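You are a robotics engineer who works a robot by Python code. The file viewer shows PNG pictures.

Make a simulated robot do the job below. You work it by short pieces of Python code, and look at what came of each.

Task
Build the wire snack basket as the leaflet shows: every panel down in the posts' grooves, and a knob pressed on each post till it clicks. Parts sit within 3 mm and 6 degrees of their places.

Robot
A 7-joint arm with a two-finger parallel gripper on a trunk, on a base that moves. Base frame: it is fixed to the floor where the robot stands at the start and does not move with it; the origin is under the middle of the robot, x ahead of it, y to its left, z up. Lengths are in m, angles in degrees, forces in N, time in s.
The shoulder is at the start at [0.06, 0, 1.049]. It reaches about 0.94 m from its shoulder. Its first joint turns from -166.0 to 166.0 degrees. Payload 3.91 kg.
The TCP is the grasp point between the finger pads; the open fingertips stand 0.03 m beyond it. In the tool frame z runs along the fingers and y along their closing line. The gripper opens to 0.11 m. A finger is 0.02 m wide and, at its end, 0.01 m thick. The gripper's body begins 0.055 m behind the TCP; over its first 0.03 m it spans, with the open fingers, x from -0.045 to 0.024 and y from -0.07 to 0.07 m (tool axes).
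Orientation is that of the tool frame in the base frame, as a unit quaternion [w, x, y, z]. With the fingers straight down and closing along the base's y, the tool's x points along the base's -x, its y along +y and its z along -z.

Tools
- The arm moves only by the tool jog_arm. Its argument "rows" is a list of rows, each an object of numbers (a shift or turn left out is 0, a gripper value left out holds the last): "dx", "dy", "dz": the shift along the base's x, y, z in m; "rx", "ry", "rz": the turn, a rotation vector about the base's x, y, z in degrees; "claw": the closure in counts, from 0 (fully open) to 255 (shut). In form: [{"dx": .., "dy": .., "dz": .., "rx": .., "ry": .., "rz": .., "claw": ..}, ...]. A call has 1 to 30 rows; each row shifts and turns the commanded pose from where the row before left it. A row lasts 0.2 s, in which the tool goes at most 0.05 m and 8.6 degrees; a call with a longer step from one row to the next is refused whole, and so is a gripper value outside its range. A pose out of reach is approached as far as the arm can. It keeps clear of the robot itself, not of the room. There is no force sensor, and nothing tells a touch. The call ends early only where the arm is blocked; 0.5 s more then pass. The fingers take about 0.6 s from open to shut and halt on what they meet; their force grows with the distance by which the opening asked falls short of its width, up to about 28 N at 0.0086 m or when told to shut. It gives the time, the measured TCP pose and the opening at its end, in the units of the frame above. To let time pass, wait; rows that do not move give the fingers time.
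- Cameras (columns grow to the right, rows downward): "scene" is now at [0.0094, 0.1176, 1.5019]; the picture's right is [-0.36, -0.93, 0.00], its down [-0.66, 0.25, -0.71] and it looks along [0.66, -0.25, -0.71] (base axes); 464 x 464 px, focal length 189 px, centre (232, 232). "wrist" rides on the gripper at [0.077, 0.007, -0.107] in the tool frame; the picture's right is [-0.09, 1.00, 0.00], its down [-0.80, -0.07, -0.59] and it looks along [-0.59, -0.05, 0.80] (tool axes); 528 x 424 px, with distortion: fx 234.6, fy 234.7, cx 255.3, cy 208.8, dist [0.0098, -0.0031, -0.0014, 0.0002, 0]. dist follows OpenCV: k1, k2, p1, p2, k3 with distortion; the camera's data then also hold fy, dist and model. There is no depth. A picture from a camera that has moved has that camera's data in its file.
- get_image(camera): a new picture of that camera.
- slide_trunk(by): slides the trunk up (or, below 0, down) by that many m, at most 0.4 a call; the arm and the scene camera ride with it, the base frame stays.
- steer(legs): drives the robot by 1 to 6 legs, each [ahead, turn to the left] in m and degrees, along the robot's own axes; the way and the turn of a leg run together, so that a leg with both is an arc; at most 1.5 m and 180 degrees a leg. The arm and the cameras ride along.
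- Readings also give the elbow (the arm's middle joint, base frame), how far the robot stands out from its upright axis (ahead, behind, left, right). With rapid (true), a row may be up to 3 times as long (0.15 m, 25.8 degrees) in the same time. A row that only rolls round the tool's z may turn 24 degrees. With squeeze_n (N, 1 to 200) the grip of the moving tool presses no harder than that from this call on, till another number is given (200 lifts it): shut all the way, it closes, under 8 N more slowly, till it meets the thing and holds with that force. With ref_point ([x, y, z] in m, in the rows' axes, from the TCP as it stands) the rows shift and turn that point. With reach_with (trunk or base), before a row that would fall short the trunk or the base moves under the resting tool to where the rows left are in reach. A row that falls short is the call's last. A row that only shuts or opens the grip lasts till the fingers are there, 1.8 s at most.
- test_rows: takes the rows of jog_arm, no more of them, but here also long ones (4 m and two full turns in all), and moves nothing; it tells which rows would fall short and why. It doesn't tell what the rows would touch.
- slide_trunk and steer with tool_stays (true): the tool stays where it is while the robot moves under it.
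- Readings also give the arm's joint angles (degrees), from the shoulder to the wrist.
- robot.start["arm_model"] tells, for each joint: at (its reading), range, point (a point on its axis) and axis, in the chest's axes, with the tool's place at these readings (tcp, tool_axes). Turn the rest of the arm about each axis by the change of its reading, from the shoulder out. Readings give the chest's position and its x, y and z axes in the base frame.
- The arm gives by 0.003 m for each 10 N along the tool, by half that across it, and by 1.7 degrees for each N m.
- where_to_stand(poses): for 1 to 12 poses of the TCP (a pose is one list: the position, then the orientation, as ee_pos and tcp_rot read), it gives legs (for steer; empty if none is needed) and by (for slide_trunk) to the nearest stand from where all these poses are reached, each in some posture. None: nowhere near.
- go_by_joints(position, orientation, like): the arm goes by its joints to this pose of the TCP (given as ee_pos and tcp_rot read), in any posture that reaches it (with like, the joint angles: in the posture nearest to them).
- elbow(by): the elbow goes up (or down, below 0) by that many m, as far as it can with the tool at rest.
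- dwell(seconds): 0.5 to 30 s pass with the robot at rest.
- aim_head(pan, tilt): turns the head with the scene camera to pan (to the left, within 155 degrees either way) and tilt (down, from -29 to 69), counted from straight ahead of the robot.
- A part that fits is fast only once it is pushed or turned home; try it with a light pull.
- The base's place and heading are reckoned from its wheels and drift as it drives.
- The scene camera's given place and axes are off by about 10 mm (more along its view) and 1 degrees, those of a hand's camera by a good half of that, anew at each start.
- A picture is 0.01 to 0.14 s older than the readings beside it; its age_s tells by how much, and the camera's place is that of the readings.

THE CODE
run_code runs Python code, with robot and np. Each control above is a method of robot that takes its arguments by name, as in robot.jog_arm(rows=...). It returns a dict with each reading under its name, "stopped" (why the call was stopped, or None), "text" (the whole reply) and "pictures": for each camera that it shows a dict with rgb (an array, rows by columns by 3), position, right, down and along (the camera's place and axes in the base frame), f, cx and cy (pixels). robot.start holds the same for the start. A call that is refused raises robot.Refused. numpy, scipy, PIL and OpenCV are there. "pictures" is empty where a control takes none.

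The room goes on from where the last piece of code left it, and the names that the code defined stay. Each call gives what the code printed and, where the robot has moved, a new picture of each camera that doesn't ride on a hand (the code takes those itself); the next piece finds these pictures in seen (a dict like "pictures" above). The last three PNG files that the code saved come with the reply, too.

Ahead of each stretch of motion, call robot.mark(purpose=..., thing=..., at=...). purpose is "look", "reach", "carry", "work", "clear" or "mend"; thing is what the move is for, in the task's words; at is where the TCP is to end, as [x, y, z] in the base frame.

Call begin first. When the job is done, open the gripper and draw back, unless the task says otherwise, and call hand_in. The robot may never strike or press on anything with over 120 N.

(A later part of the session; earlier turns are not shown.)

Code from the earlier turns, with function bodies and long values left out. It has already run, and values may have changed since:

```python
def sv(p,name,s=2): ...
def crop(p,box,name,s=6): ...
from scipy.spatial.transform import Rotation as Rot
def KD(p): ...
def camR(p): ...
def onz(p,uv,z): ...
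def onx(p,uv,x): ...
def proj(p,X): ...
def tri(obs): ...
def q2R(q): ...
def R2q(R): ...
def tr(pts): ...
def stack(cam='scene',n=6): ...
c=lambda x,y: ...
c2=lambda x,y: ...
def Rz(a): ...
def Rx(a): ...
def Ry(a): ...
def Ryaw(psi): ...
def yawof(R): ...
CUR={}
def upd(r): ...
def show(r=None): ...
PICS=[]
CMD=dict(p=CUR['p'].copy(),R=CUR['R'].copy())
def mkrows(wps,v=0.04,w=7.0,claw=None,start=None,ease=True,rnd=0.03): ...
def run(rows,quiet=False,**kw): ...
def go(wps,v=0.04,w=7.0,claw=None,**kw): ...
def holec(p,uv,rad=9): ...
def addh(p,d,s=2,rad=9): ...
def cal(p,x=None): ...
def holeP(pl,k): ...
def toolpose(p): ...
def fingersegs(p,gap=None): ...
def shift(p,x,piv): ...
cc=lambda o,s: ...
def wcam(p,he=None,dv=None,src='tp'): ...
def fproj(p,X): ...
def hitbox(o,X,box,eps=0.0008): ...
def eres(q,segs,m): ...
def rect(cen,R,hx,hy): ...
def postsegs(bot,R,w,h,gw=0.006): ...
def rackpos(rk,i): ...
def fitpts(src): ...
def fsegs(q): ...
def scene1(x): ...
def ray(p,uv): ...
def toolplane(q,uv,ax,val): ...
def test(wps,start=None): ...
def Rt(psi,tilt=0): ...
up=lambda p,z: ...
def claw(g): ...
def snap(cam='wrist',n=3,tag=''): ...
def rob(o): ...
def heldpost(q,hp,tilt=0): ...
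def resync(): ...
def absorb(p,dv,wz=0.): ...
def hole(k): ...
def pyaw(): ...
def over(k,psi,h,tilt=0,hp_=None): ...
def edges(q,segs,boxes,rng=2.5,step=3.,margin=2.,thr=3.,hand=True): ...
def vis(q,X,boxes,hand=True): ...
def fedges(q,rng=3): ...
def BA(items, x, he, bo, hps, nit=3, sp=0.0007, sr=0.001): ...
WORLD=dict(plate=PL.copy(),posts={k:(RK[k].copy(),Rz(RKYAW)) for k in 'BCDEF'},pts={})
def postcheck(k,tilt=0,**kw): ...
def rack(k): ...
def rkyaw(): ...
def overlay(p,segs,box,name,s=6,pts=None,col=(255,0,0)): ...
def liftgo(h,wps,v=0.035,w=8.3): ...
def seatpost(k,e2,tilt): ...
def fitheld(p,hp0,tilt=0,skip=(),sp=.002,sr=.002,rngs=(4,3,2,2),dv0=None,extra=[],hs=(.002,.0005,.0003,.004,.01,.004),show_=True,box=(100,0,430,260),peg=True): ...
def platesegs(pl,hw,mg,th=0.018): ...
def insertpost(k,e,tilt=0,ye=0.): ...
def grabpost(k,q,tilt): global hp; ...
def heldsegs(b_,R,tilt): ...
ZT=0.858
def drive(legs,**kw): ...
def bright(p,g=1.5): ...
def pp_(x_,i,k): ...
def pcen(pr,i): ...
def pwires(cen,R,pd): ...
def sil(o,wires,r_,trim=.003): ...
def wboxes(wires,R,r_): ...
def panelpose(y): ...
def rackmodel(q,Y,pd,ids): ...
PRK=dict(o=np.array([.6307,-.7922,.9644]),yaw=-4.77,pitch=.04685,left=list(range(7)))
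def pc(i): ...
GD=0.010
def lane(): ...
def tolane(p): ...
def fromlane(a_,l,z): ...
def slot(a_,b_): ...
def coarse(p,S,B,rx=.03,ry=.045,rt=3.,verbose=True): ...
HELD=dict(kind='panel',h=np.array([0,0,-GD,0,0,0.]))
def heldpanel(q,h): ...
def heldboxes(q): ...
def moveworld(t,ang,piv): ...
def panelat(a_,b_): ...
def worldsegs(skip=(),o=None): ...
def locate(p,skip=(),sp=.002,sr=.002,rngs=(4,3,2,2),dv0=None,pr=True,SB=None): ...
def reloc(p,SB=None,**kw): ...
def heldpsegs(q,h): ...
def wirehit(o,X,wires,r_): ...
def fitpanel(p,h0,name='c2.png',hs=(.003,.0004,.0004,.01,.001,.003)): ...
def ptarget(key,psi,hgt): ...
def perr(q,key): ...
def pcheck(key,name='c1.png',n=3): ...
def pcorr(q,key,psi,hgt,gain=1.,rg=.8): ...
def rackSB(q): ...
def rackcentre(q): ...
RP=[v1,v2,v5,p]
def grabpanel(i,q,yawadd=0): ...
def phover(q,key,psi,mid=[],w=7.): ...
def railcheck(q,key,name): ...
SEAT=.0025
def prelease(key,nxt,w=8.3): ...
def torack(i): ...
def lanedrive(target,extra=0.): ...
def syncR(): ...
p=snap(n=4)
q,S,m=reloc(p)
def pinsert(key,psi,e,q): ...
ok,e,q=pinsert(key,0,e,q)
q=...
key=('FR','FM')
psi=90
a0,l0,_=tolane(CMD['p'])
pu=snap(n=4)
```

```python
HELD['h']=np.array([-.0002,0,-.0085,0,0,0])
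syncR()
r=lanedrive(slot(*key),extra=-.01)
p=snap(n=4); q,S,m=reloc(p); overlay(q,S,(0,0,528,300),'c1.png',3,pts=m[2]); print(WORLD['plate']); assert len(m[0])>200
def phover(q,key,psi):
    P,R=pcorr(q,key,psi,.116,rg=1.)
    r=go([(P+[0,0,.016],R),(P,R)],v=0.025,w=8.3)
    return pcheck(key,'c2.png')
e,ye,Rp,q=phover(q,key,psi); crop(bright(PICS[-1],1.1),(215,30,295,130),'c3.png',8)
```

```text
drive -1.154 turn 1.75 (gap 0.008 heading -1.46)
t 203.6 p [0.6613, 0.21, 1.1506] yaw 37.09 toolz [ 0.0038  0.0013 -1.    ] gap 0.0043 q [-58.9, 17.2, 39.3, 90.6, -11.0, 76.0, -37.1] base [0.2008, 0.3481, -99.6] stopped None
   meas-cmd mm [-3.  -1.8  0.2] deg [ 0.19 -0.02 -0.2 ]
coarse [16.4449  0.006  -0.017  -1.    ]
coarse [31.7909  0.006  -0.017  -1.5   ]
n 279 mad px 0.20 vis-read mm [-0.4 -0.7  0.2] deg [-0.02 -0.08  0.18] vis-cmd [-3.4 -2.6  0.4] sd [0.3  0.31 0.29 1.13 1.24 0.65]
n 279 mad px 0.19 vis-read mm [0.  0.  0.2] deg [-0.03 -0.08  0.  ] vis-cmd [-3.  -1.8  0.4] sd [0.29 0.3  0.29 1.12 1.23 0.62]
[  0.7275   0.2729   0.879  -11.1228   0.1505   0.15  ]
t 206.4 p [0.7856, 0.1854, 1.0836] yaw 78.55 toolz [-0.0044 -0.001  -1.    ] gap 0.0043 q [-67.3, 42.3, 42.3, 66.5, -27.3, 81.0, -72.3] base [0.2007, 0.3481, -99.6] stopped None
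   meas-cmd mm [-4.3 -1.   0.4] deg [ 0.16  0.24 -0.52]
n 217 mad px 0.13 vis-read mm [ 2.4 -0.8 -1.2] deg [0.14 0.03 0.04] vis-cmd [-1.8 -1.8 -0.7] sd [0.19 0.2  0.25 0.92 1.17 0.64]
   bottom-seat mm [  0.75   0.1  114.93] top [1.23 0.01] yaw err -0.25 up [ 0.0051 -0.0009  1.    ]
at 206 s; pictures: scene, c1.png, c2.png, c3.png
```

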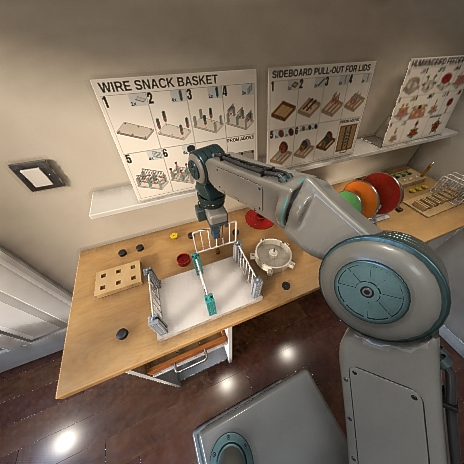

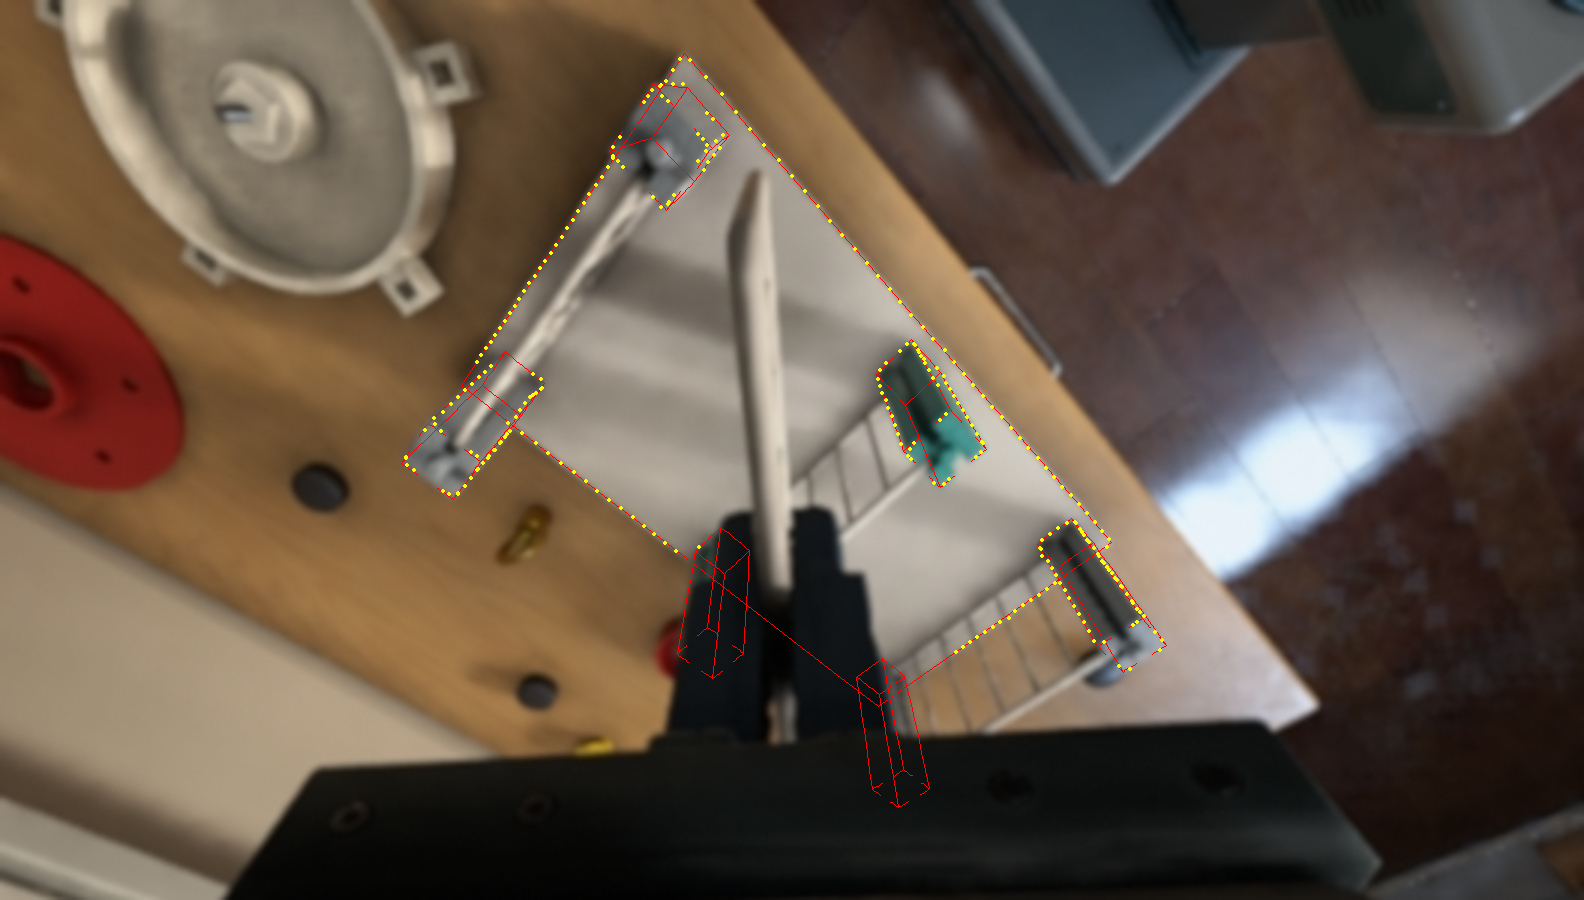

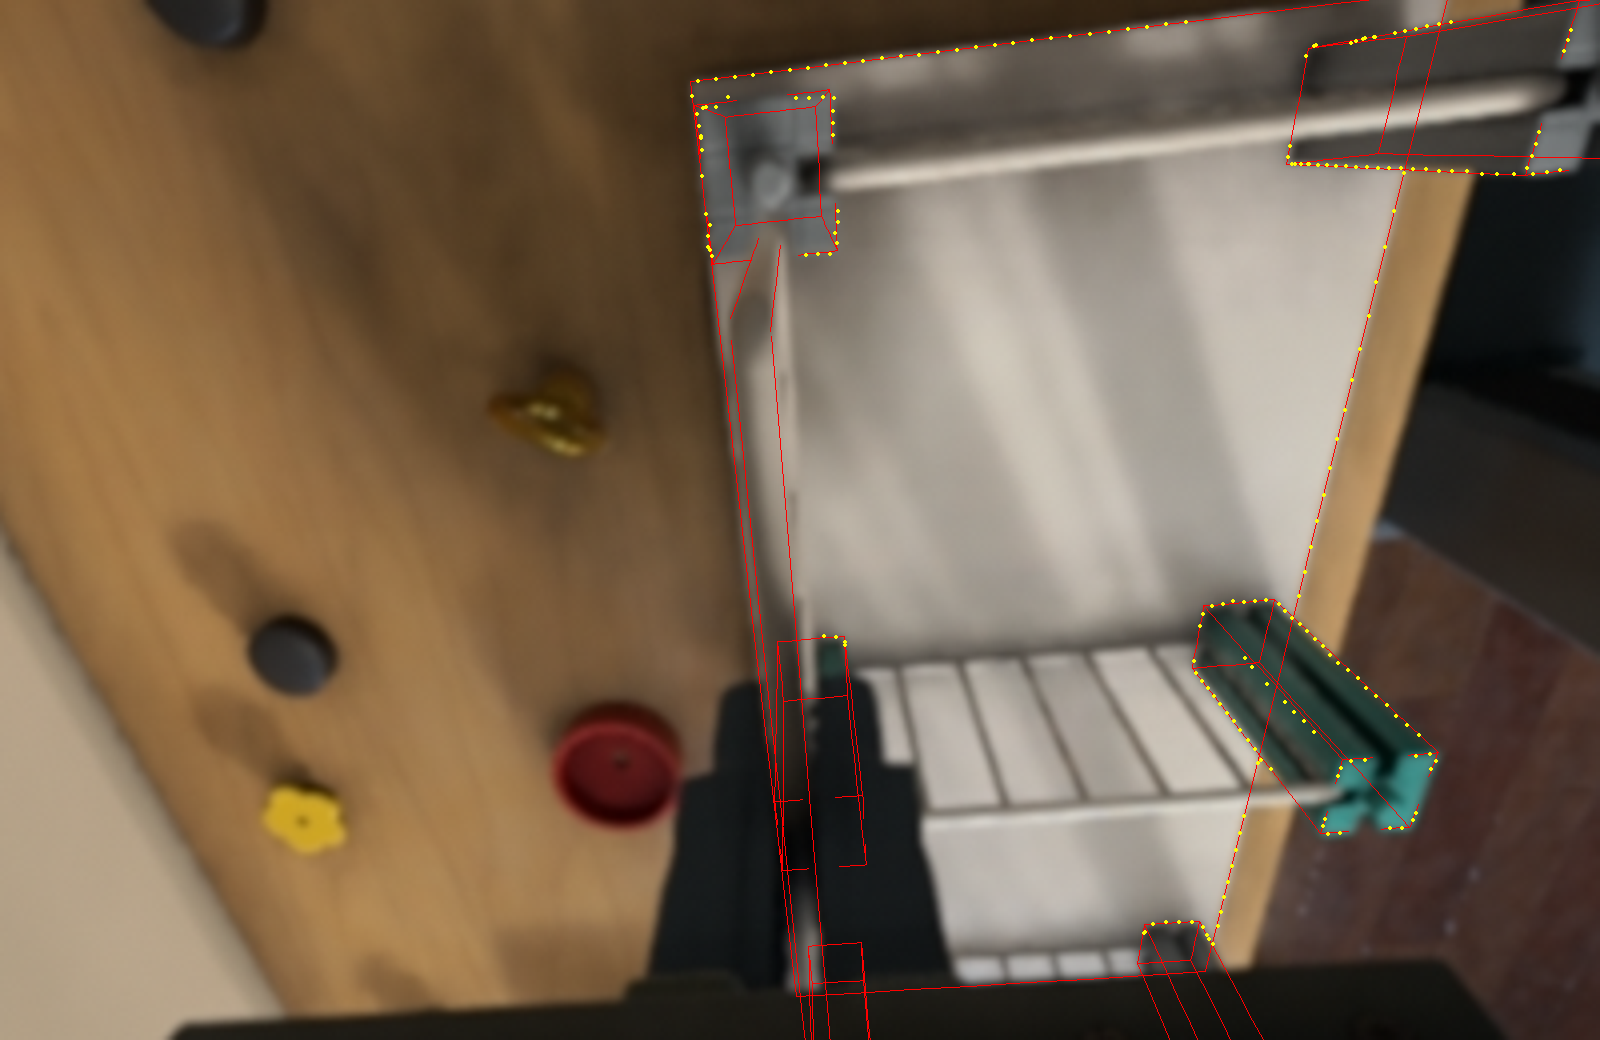

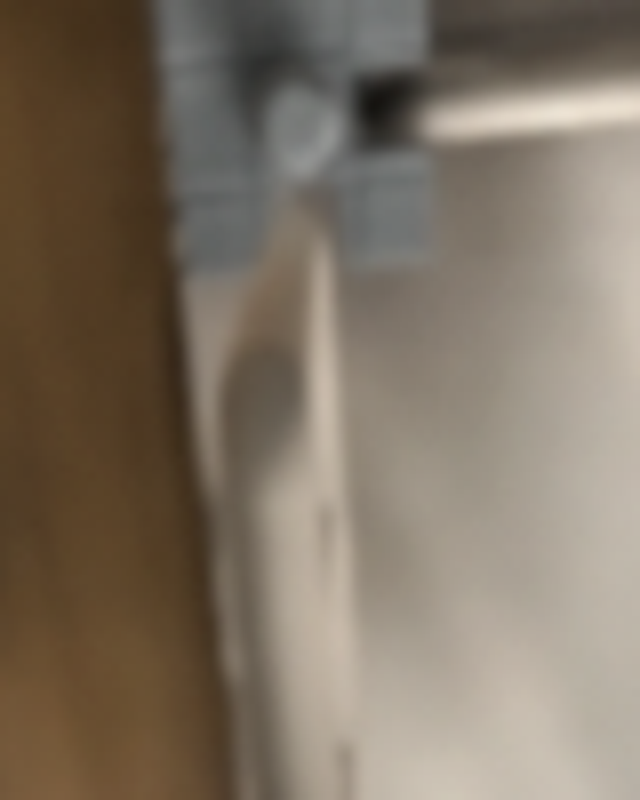

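```python
ok,e,q=pinsert(key,psi,e,q); print(ok)
def prelease(key,Rn):
    a0,l0,_=tolane(CMD['p']); a1=float(np.clip(a0,.09,.2))
    robot.mark(purpose='clear',thing='wire panel',at=fromlane(a1,.51,1.13).tolist())
    r=run([dict(dz=.003,claw=claw(0.03)),dict(dz=0.)],quiet=True)
    HELD['kind']=None; WORLD['panels'][key]=1
    c0=CMD['p']+[0,0,.06]
    r=run(mkrows([(c0,CMD['R'])],v=0.02,ease=False)+mkrows([(fromlane(a1,.51,1.13),Rn)],v=.035,w=8.3,start=(c0,CMD['R'])))
    p=snap(n=3); q,S,m=locate(p); syncR(); return q
def torack(i,extra=0.):
    robot.mark(purpose='reach',thing='wire panel',at=(pc(i)-[0,0,GD]).tolist())
    r=lanedrive(pc(i),extra)
    p=snap(n=4); q,S,m=reloc(p,SB=rackSB); RP.append(p); overlay(bright(q),S,(60,20,460,260),'c1.png',4,pts=m[2]); syncR(); return q
if ok:
    q=prelease(key,Rt(PRK['yaw']+40)); crop(PICS[-1],(0,0,528,300),'c2.png',2)
    q=torack(4,-.02)
```

```text
t 207.9 p [0.7851, 0.1837, 1.0563] yaw 78.55 toolz [-0.0044 -0.001  -1.    ] gap 0.0043 q [-66.7, 42.9, 41.9, 69.9, -27.8, 77.3, -71.5] base [0.2007, 0.3481, -99.6] stopped None
   meas-cmd mm [-4.2 -2.6  0.1] deg [ 0.16  0.24 -0.52]
n 217 mad px 0.17 vis-read mm [ 2.   1.1 -0.2] deg [0.13 0.12 0.03] vis-cmd [-2.2 -1.5 -0.1] sd [0.14 0.17 0.23 0.91 1.11 0.6 ]
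   bottom-seat mm [-0.28  0.31 88.6 ] top [0.28 0.22] yaw err -0.22 up [ 0.0058 -0.001   1.    ]
n 214 mad px 0.19 vis-read mm [ 2.1 -0.2  0.3] deg [0.12 0.   0.07] vis-cmd [-2.1 -1.4  0.2] sd [0.09 0.1  0.26 0.85 1.   0.46]
   bottom-seat mm [ 0.02  0.28 45.34] top [0.45 0.17] yaw err -0.22 up [ 0.0045 -0.0011  1.    ]
t 210.8 p [0.7863, 0.1852, 0.9698] yaw 78.72 toolz [ 0.0013 -0.0015 -1.    ] gap 0.0043 q [-66.9, 47.4, 39.5, 76.8, -30.8, 66.4, -69.0] base [0.2007, 0.3481, -99.6] stopped None
   meas-cmd mm [-3.1 -0.8  3. ] deg [ 0.13 -0.08 -0.36]
n 216 mad px 0.31 vis-read mm [ 1.8 -0.2 -0. ] deg [-0.03 -0.    0.01] vis-cmd [-1.3 -1.   3. ] sd [0.04 0.06 0.17 0.86 0.82 0.39]
   bottom-seat mm [1.41 0.3  2.25] top [1.22 0.51] yaw err -0.14 up [-0.002   0.0022  1.    ]
True
t 214.1 p [0.6858, 0.1742, 1.1295] yaw 28.96 toolz [ 0.0058  0.0015 -1.    ] gap 0.0304 q [-60.3, 22.4, 35.6, 86.4, -13.2, 75.1, -31.5] base [0.2007, 0.3481, -99.6] stopped None
   meas-cmd mm [-2.7 -0.1 -0.5] deg [ 0.09 -0.33 -0.24]
n 340 mad px 0.15 vis-read mm [0.7 0.2 1.2] deg [-0.03  0.02 -0.08] vis-cmd [-2.1  0.1  0.7] sd [0.23 0.23 0.27 0.97 1.05 0.46]
drive 1.173 turn -1.82 (gap 0.008 heading 1.52)
t 220.0 p [0.4519, -0.9712, 1.1287] yaw 25.54 toolz [ 0.0063 -0.0006 -1.    ] gap 0.0304 q [-60.3, 22.5, 35.6, 86.3, -13.2, 75.1, -31.6] base [-0.0185, -0.7634, -103.2] stopped None
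   meas-cmd mm [-3.6 -3.8 -1. ] deg [-0.08 -0.12  0.11]
coarse [12.4598  0.006   0.007   1.    ]
coarse [28.3688  0.004   0.009   0.5   ]
n 292 mad px 0.15 vis-read mm [-0.3  0.8  1.2] deg [ 0.02  0.03 -0.06] vis-cmd [-4.  -3.   0.2] sd [0.46 0.24 0.38 1.25 1.85 1.1 ]
n 291 mad px 0.15 vis-read mm [-0.  -0.   1.2] deg [ 0.02  0.03 -0.  ] vis-cmd [-3.7 -3.8  0.2] sd [0.44 0.24 0.38 1.24 1.8  0.96]
at 220 s; pictures: scene, c2.png, c1.png
```

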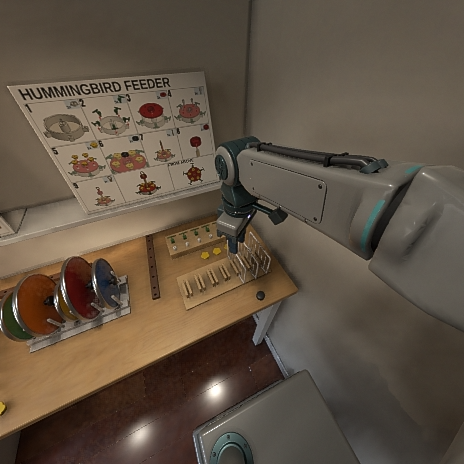

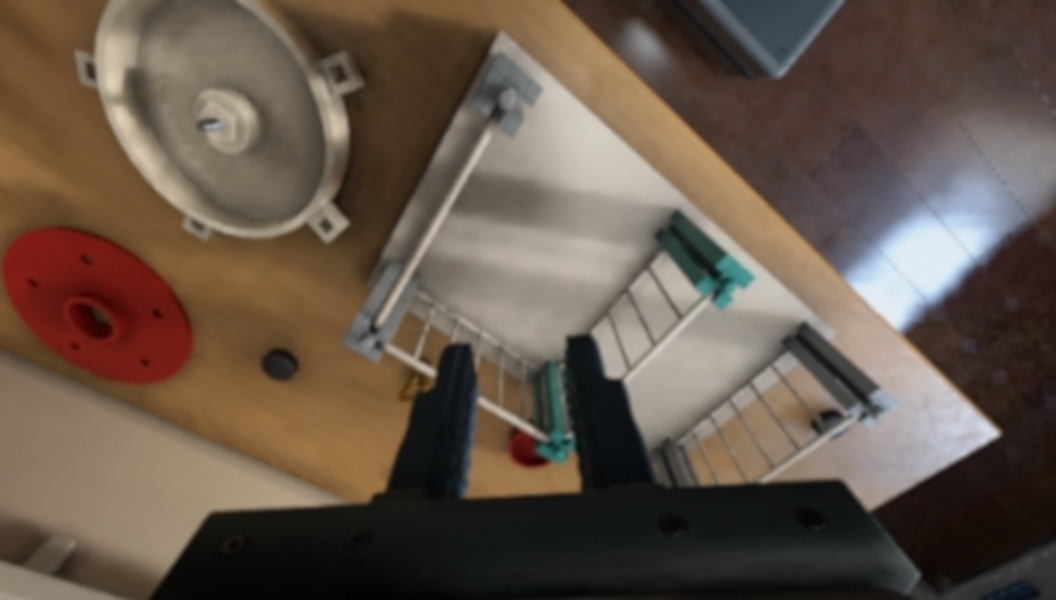

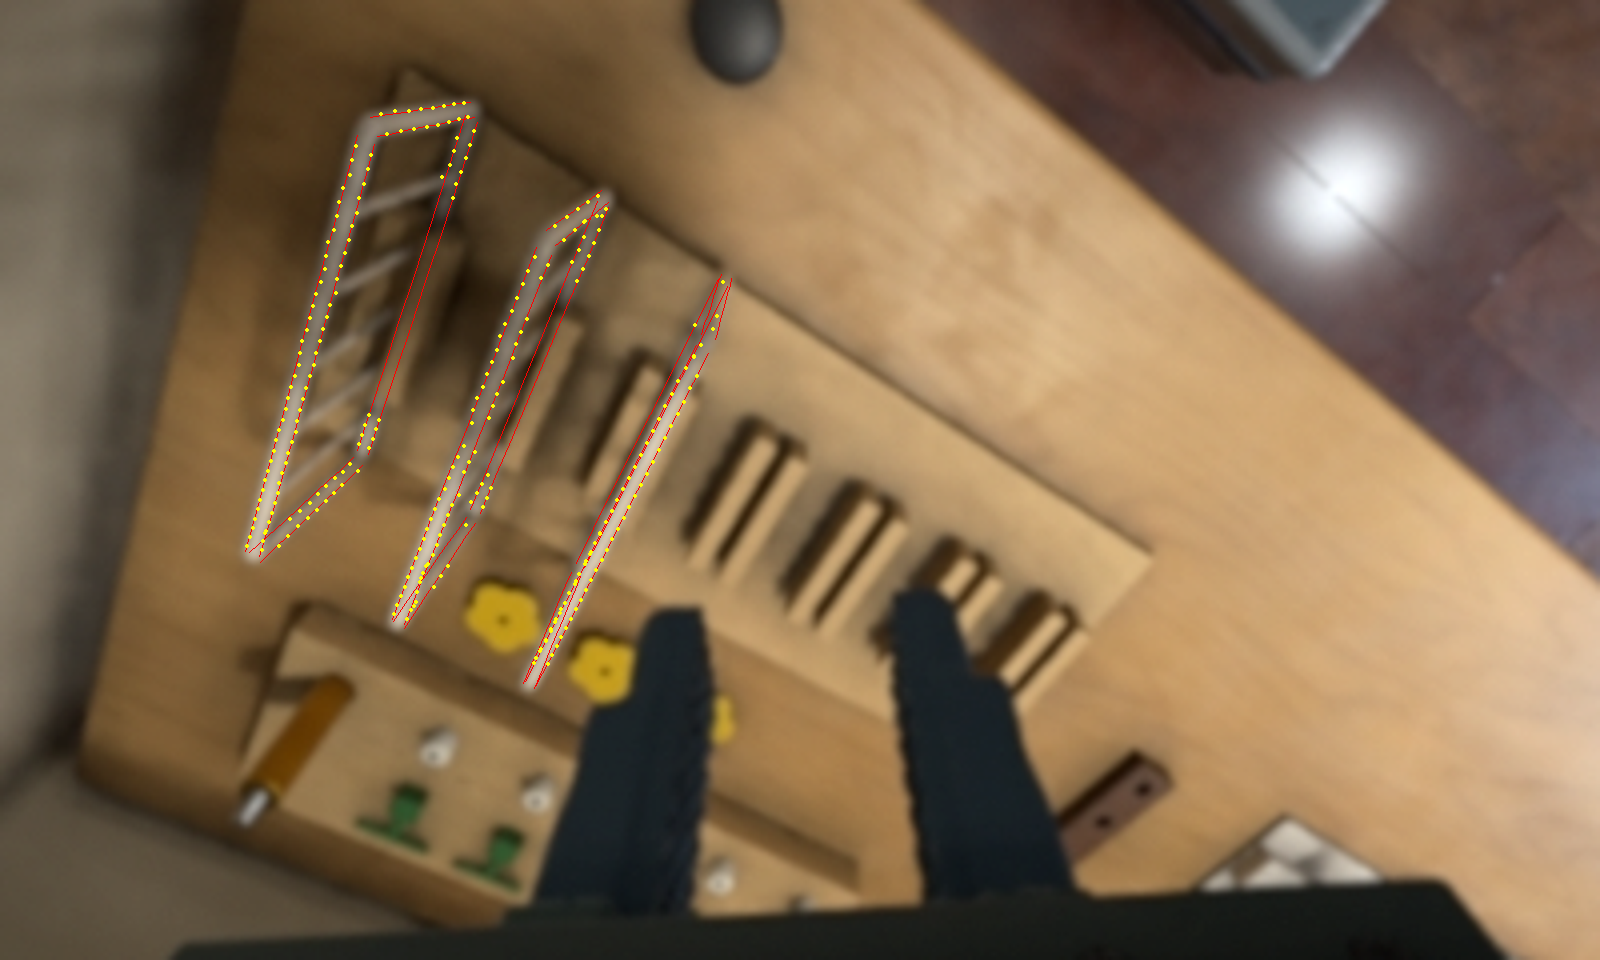

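```python
def inrack(X): return Rz(PRK['yaw']).T@(X-pc(6))
g=cc((60,20),4)
print('table end',[inrack(onz(q,g(*u),ZT)) for u in [(245,10),(78,762)]])
# room corner: vertical line seen by both cameras
sp=snap('scene'); SP=cal(sp); crop(bright(sp),(190,120,330,330),'c2.png',6); crop(bright(RP[-1]),(0,100,130,300),'c3.png',6)
for u in [(150,605),(915,575)]: print('rail corner',toolplane(q,c2(*u),0,0.024))
for u in [(20,815),(1056,790),(165,622),(905,597)]: print('cover',toolplane(q,c2(*u),0,0.026))
for zc in (.88,.885,.89): print(zc,[ (Rz(PRK['yaw']).T@(onz(q,g(*u),zc)-pc(3)))[:2] for u in [(757,432),(780,442),(712,570),(690,558),(792,455),(808,465),(738,585),(720,575)]])
print('board',[ (Rz(PRK['yaw']).T@(onz(q,g(*u),.865)-pc(3)))[:2] for u in [(408,72),(1152,555),(340,440),(900,728)]])
```

```text
table end [array([-0.0518, -0.0744, -0.1064]), array([ 0.3051, -0.0829, -0.1064])]
rail corner [ 0.024  -0.0517 -0.0738]
rail corner [ 0.024   0.0524 -0.0742]
cover [ 0.026  -0.0481 -0.0979]
cover [ 0.026   0.0484 -0.0973]
cover [ 0.026  -0.0458 -0.0777]
cover [ 0.026   0.0477 -0.0784]
0.88 [array([-0.0275, -0.0115]), array([-0.0288, -0.0021]), array([0.0315, 0.0008]), array([ 0.0315, -0.0096]), array([-0.0269,  0.0044]), array([-0.0268,  0.0118]), array([0.0319, 0.0134]), array([0.0318, 0.0047])]
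0.885 [array([-0.029 , -0.0122]), array([-0.0303, -0.0029]), array([ 0.0293, -0.0001]), array([ 0.0292, -0.0103]), array([-0.0284,  0.0036]), array([-0.0283,  0.0108]), array([0.0296, 0.0124]), array([0.0295, 0.0038])]
0.89 [array([-0.0305, -0.0129]), array([-0.0317, -0.0037]), array([ 0.027 , -0.0009]), array([ 0.027, -0.011]), array([-0.0299,  0.0027]), array([-0.0297,  0.0098]), array([0.0273, 0.0114]), array([0.0272, 0.0029])]
board [array([-0.0644, -0.1635]), array([-0.065 ,  0.1615]), array([ 0.0659, -0.1508]), array([0.0646, 0.1214])]
at 220 s; pictures: c2.png, c3.png
```

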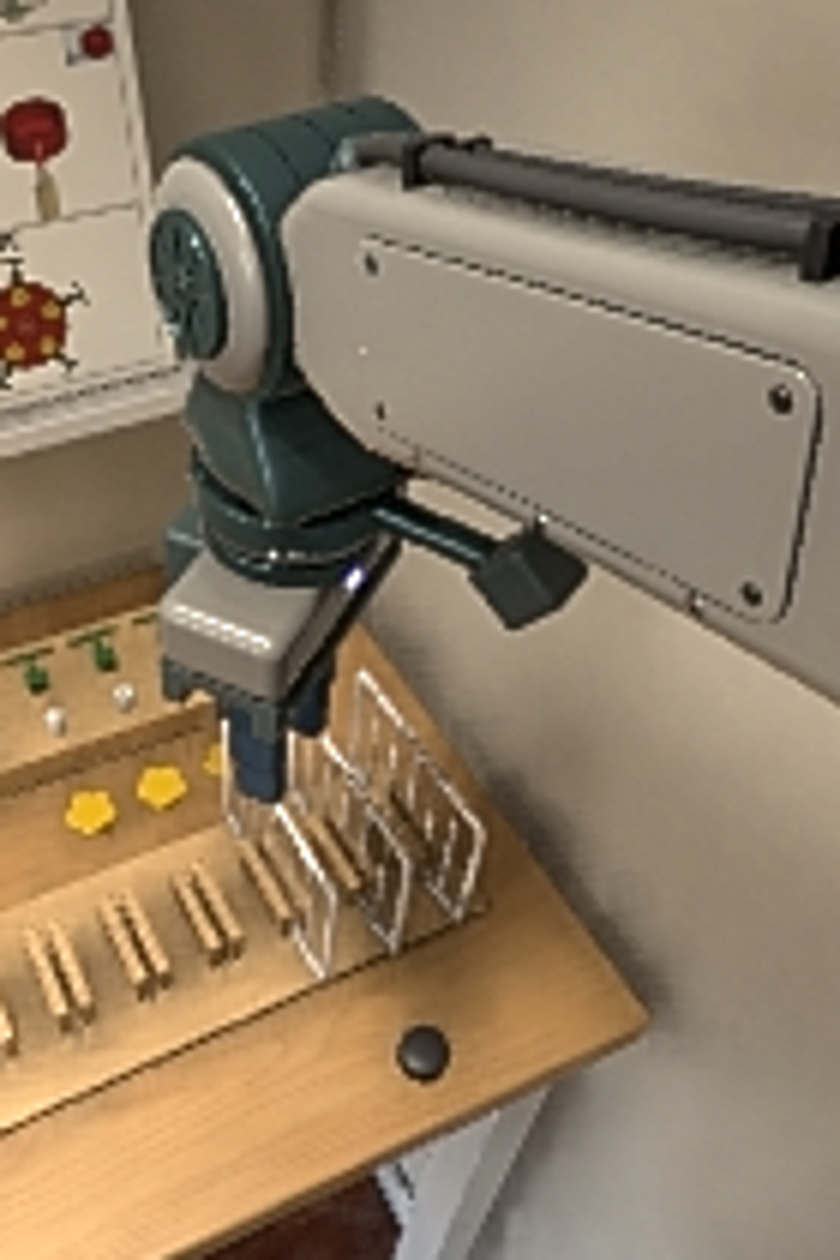

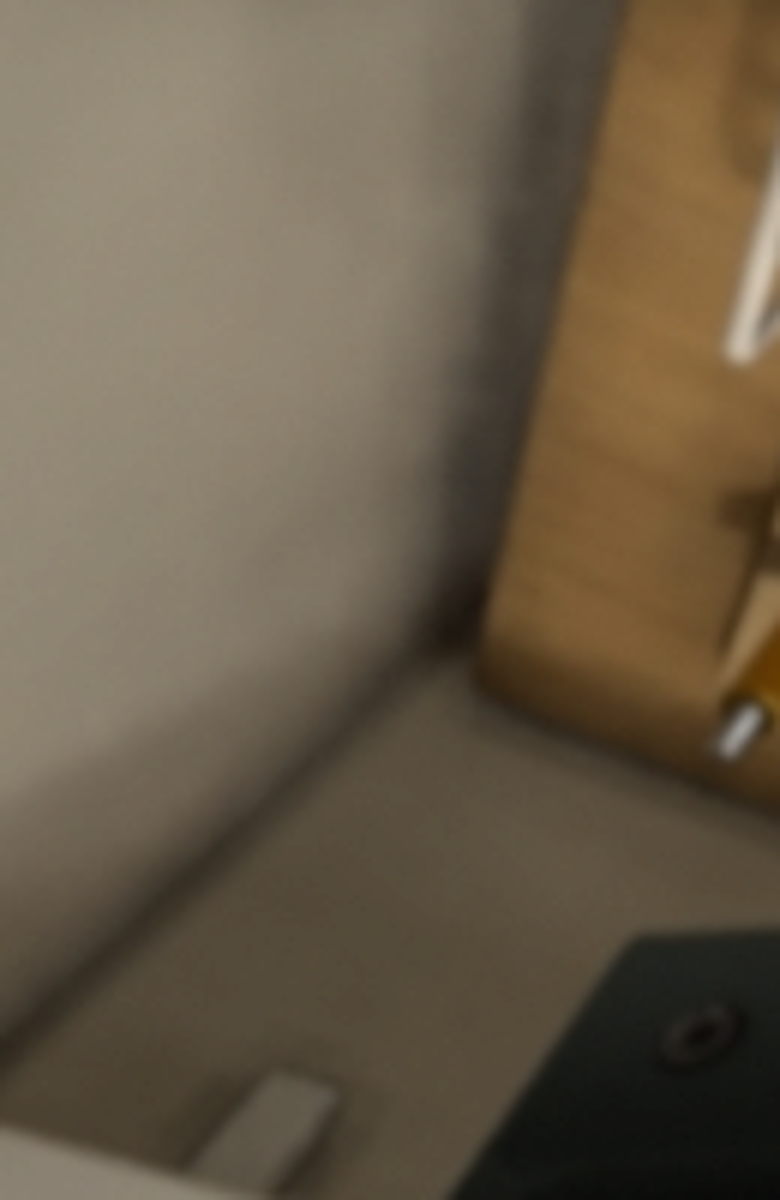

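```python
print('a6',tolane(pc(6)),CUR['r']['stands out'])
_rackSB=rackSB
def rackSB(q):
    S,B=_rackSB(q); R=Rz(PRK['yaw'])
    for i in range(7):
        if i not in PRK['left']:
            for sy in(-1,1):
                cen=up(pc(i),.884)+R@np.array([0,sy*.0072,0]); rr=rect(cen,R,.0295,.0040); S=S+[rr[1],rr[3]]
    return S,B
S,B=rackSB(q); overlay(bright(q),S,(150,80,370,220),'c3.png',6)
def grabpanel(i,q):
    Rg=Rt(PRK['yaw']); dR=Rg@q['TR'].T; d=pc(i)+[0,0,.036]-q['T']; R=dR@CMD['R']
    r=go([(CMD['p']+d*[.92,.92,.75],R),(CMD['p']+d,R)],v=0.03,w=8.3,claw=claw(0.03),quiet=True)
    p=snap(); S,B=rackSB(wcam(p)); best,piv=coarse(p,S,B,rx=.004,ry=.004,rt=0.)
    q,S,m=locate(p,SB=rackSB,rngs=(2.2,2,1.5),dv0=np.r_[-best[:2],0,0,0,0]); RP.append(p)
    overlay(bright(q),S,(0,0,400,260),'c1.png',3,pts=m[2])
    d=pc(i)-[0,0,GD]-q['T']; print('   to grip',(d*1000).round(1),CUR['r']['stands out']); assert np.abs(d[:2]).max()<.006
    r=go([(CMD['p']+d*[1,1,.3],CMD['R']),(CMD['p']+d,CMD['R'])],v=0.016,quiet=True)
    r=run([dict(claw=255)]); assert .003<CUR['gap']<.006
    PRK['left'].remove(i); HELD['kind']='panel'; HELD['h']=np.array([0,0,-GD,0,0,0.])
    p=snap(); 
    q,S,m=locate(p,SB=rackSB,rngs=(2.2,2,1.5)); h=q['TR'].T@(pc(i)-q['T']); print('   rail in tool',(h*1000).round(2)); HELD['h'][[0,2]]=h[[0,2]]
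    return p
pg=grabpanel(4,q)
key=('NR','NM'); psi=90
robot.mark(purpose='carry',thing='wire panel',at=(slot(*key)+[0,0,.089]).tolist())
a0,l0,_=tolane(CMD['p'])
r=liftgo(.035,[(fromlane(a0,l0-.01,1.075),CMD['R']),(fromlane(a0-.02,.48,1.15),Rz(45)@CMD['R'])])
pu=snap(n=4); h=fitpanel(pu,HELD['h'],'c2.png')
```

```text
a6 [0.2161 0.5756 0.9644] [0.25, 0.252, 0.563, 0.258]
coarse [18.6661  0.      0.      0.    ]
coarse [32.3725  0.001   0.     -0.25  ]
n 470 mad px 0.43 vis-read mm [-0.7  0.6 -1.1] deg [-0.29  0.17  0.02] vis-cmd [-1.5 -0.1 -0.4] sd [0.13 0.09 0.11 0.81 1.28 0.81]
   to grip [  0.4  -1.  -44.7] [0.25, 0.252, 0.62, 0.258]
t 223.5 p [0.5089, -1.0142, 0.9566] yaw -10.21 toolz [ 0.002  -0.0002 -1.    ] gap 0.0041 q [-68.7, 40.4, 23.4, 85.1, -17.7, 58.1, 3.5] base [-0.0185, -0.7633, -103.1] stopped None
   meas-cmd mm [-1.8 -1.3  1.8] deg [ 0.04 -0.12  0.05]
n 310 mad px 0.50 vis-read mm [ 0.6 -0.3 -0.1] deg [ 0.08  0.02 -0.12] vis-cmd [-1.2 -1.6  1.6] sd [0.09 0.09 0.1  0.8  1.13 1.06]
   rail in tool [ 0.52  1.44 -7.92]
t 226.3 p [0.4251, -0.9742, 1.1522] yaw 34.69 toolz [-0.0018  0.0057 -1.    ] gap 0.0041 q [-55.7, 18.2, 38.0, 88.8, -11.0, 77.0, -43.1] base [-0.0185, -0.7633, -103.1] stopped None
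   meas-cmd mm [-0.5 -1.6  2.2] deg [ 0.37  0.14 -0.04]
held [-0.17 -0.33 -7.99] [ 0.05  0.01 -0.09] near bottom [66.75 -0.52 87.  ] far bottom [-67.05  -0.31  87.03] res [None, -0.04, -0.11, -0.26, 0.66, None, 0.22, -0.14, 0.03]
at 226 s; pictures: scene, c3.png, c1.png, c2.png
```

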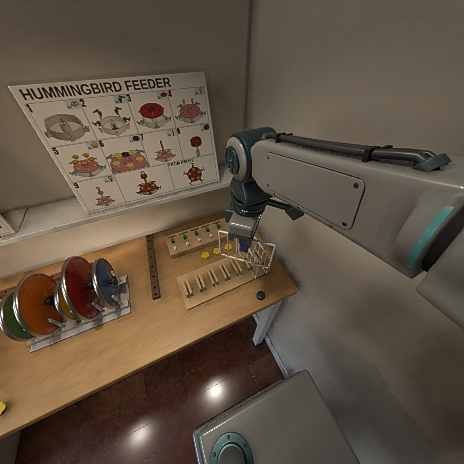

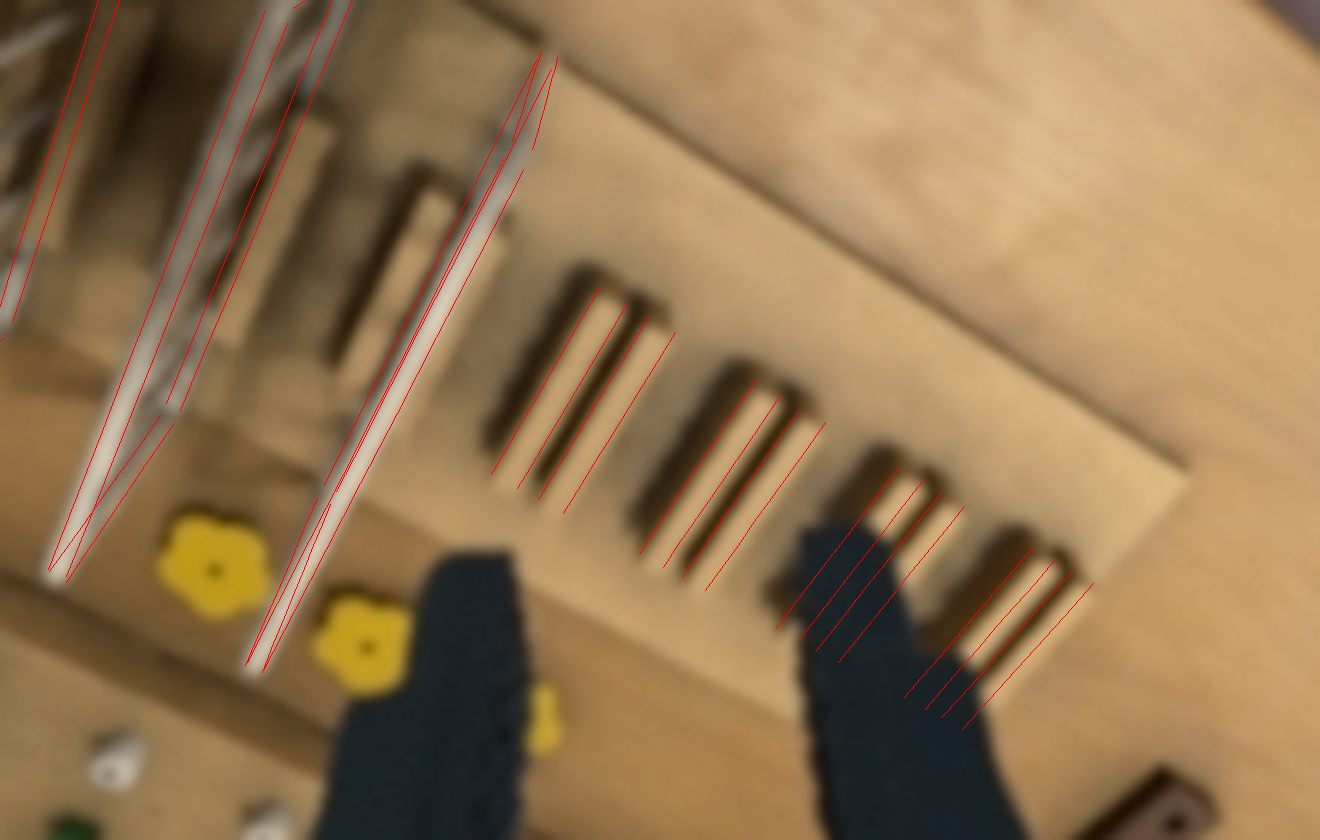

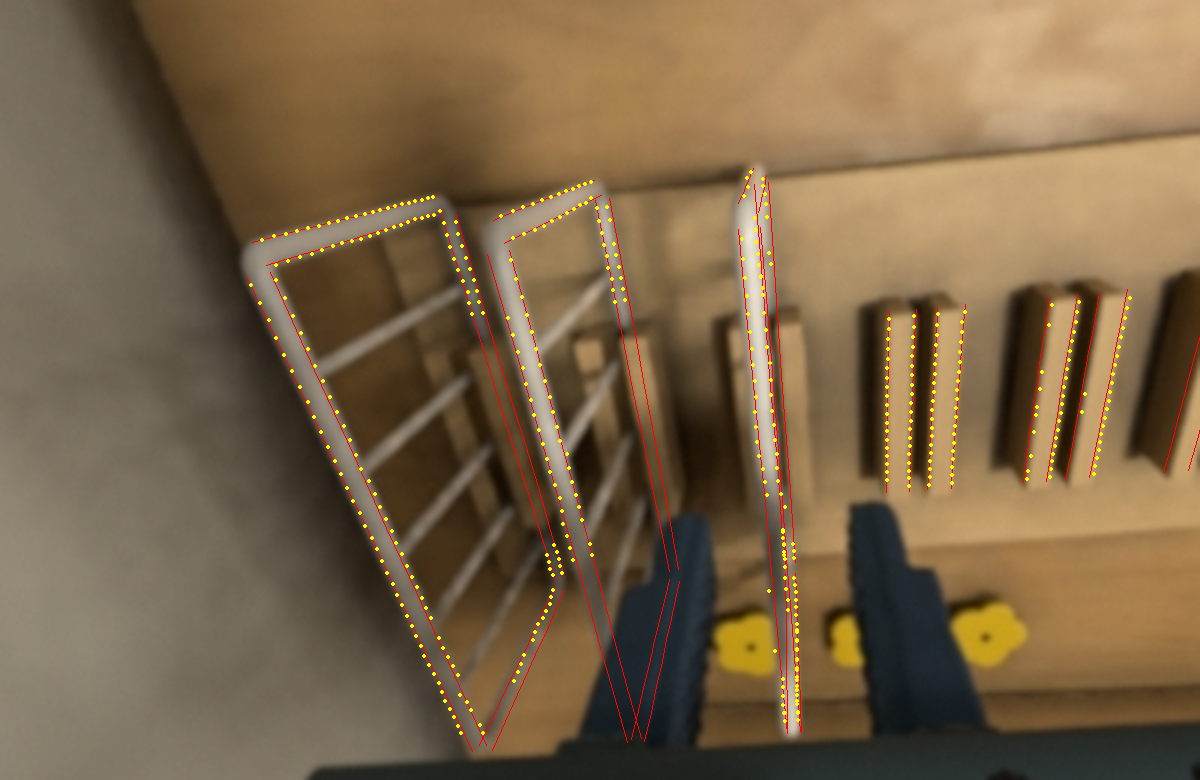

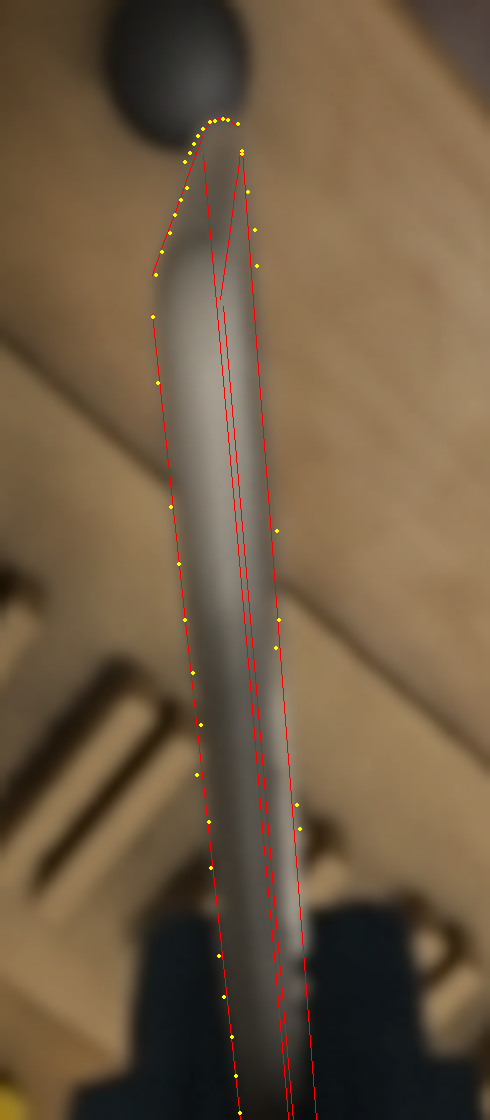

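```python
HELD['h']=np.array([.0,0,-.008,.002,0,0])
syncR()
r=lanedrive(slot(*key),extra=-.01)
p=snap(n=4); q,S,m=reloc(p); overlay(q,S,(0,0,528,300),'c1.png',2,pts=m[2]); print(WORLD['plate']); assert len(m[0])>200
e,ye,Rp,q=phover(q,key,psi); crop(bright(PICS[-1],1.1),(215,30,295,130),'c3.png',8)
```

```text
drive -1.201 turn 2.86 (gap 0.011 heading -2.53)
t 232.4 p [0.6747, 0.1864, 1.1516] yaw 36.36 toolz [-0.0025  0.0076 -1.    ] gap 0.0041 q [-55.8, 18.2, 37.9, 88.8, -11.0, 77.0, -43.0] base [0.2247, 0.3815, -101.4] stopped None
   meas-cmd mm [0.2 2.1 0.1] deg [ 0.22  0.08 -0.04]
coarse [15.9328  0.01   -0.033  -2.    ]
coarse [30.1034  0.01   -0.032  -2.    ]
n 279 mad px 0.19 vis-read mm [ 0.2 -0.5  0.3] deg [-0.01  0.    0.1 ] vis-cmd [0.4 1.5 0.4] sd [0.3  0.3  0.3  1.12 1.22 0.6 ]
n 281 mad px 0.19 vis-read mm [-0.1  0.   0.3] deg [-0.01 -0.01 -0.  ] vis-cmd [0.1 2.1 0.4] sd [0.29 0.29 0.3  1.11 1.19 0.57]
[  0.733    0.2505   0.879  -12.6702   0.1505   0.15  ]
t 234.2 p [0.6435, 0.1949, 1.083] yaw 77.09 toolz [-0.0041  0.0019 -1.    ] gap 0.0041 q [-47.9, 17.3, 45.0, 103.2, -13.3, 65.2, -81.5] base [0.2246, 0.3815, -101.4] stopped None
   meas-cmd mm [ 0.5  3.2 -0.6] deg [ 0.15  0.21 -0.34]
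n 275 mad px 0.27 vis-read mm [ 1.4 -2.8  2.1] deg [ 0.17  0.12 -0.08] vis-cmd [1.9 0.3 1.5] sd [0.2  0.19 0.26 0.92 1.16 0.66]
   bottom-seat mm [  1.45  -1.42 117.08] top [ 1.8  -1.76] yaw err -0.25 up [ 0.0037 -0.0036  1.    ]
at 234 s; pictures: scene, c1.png, c2.png, c3.png
```

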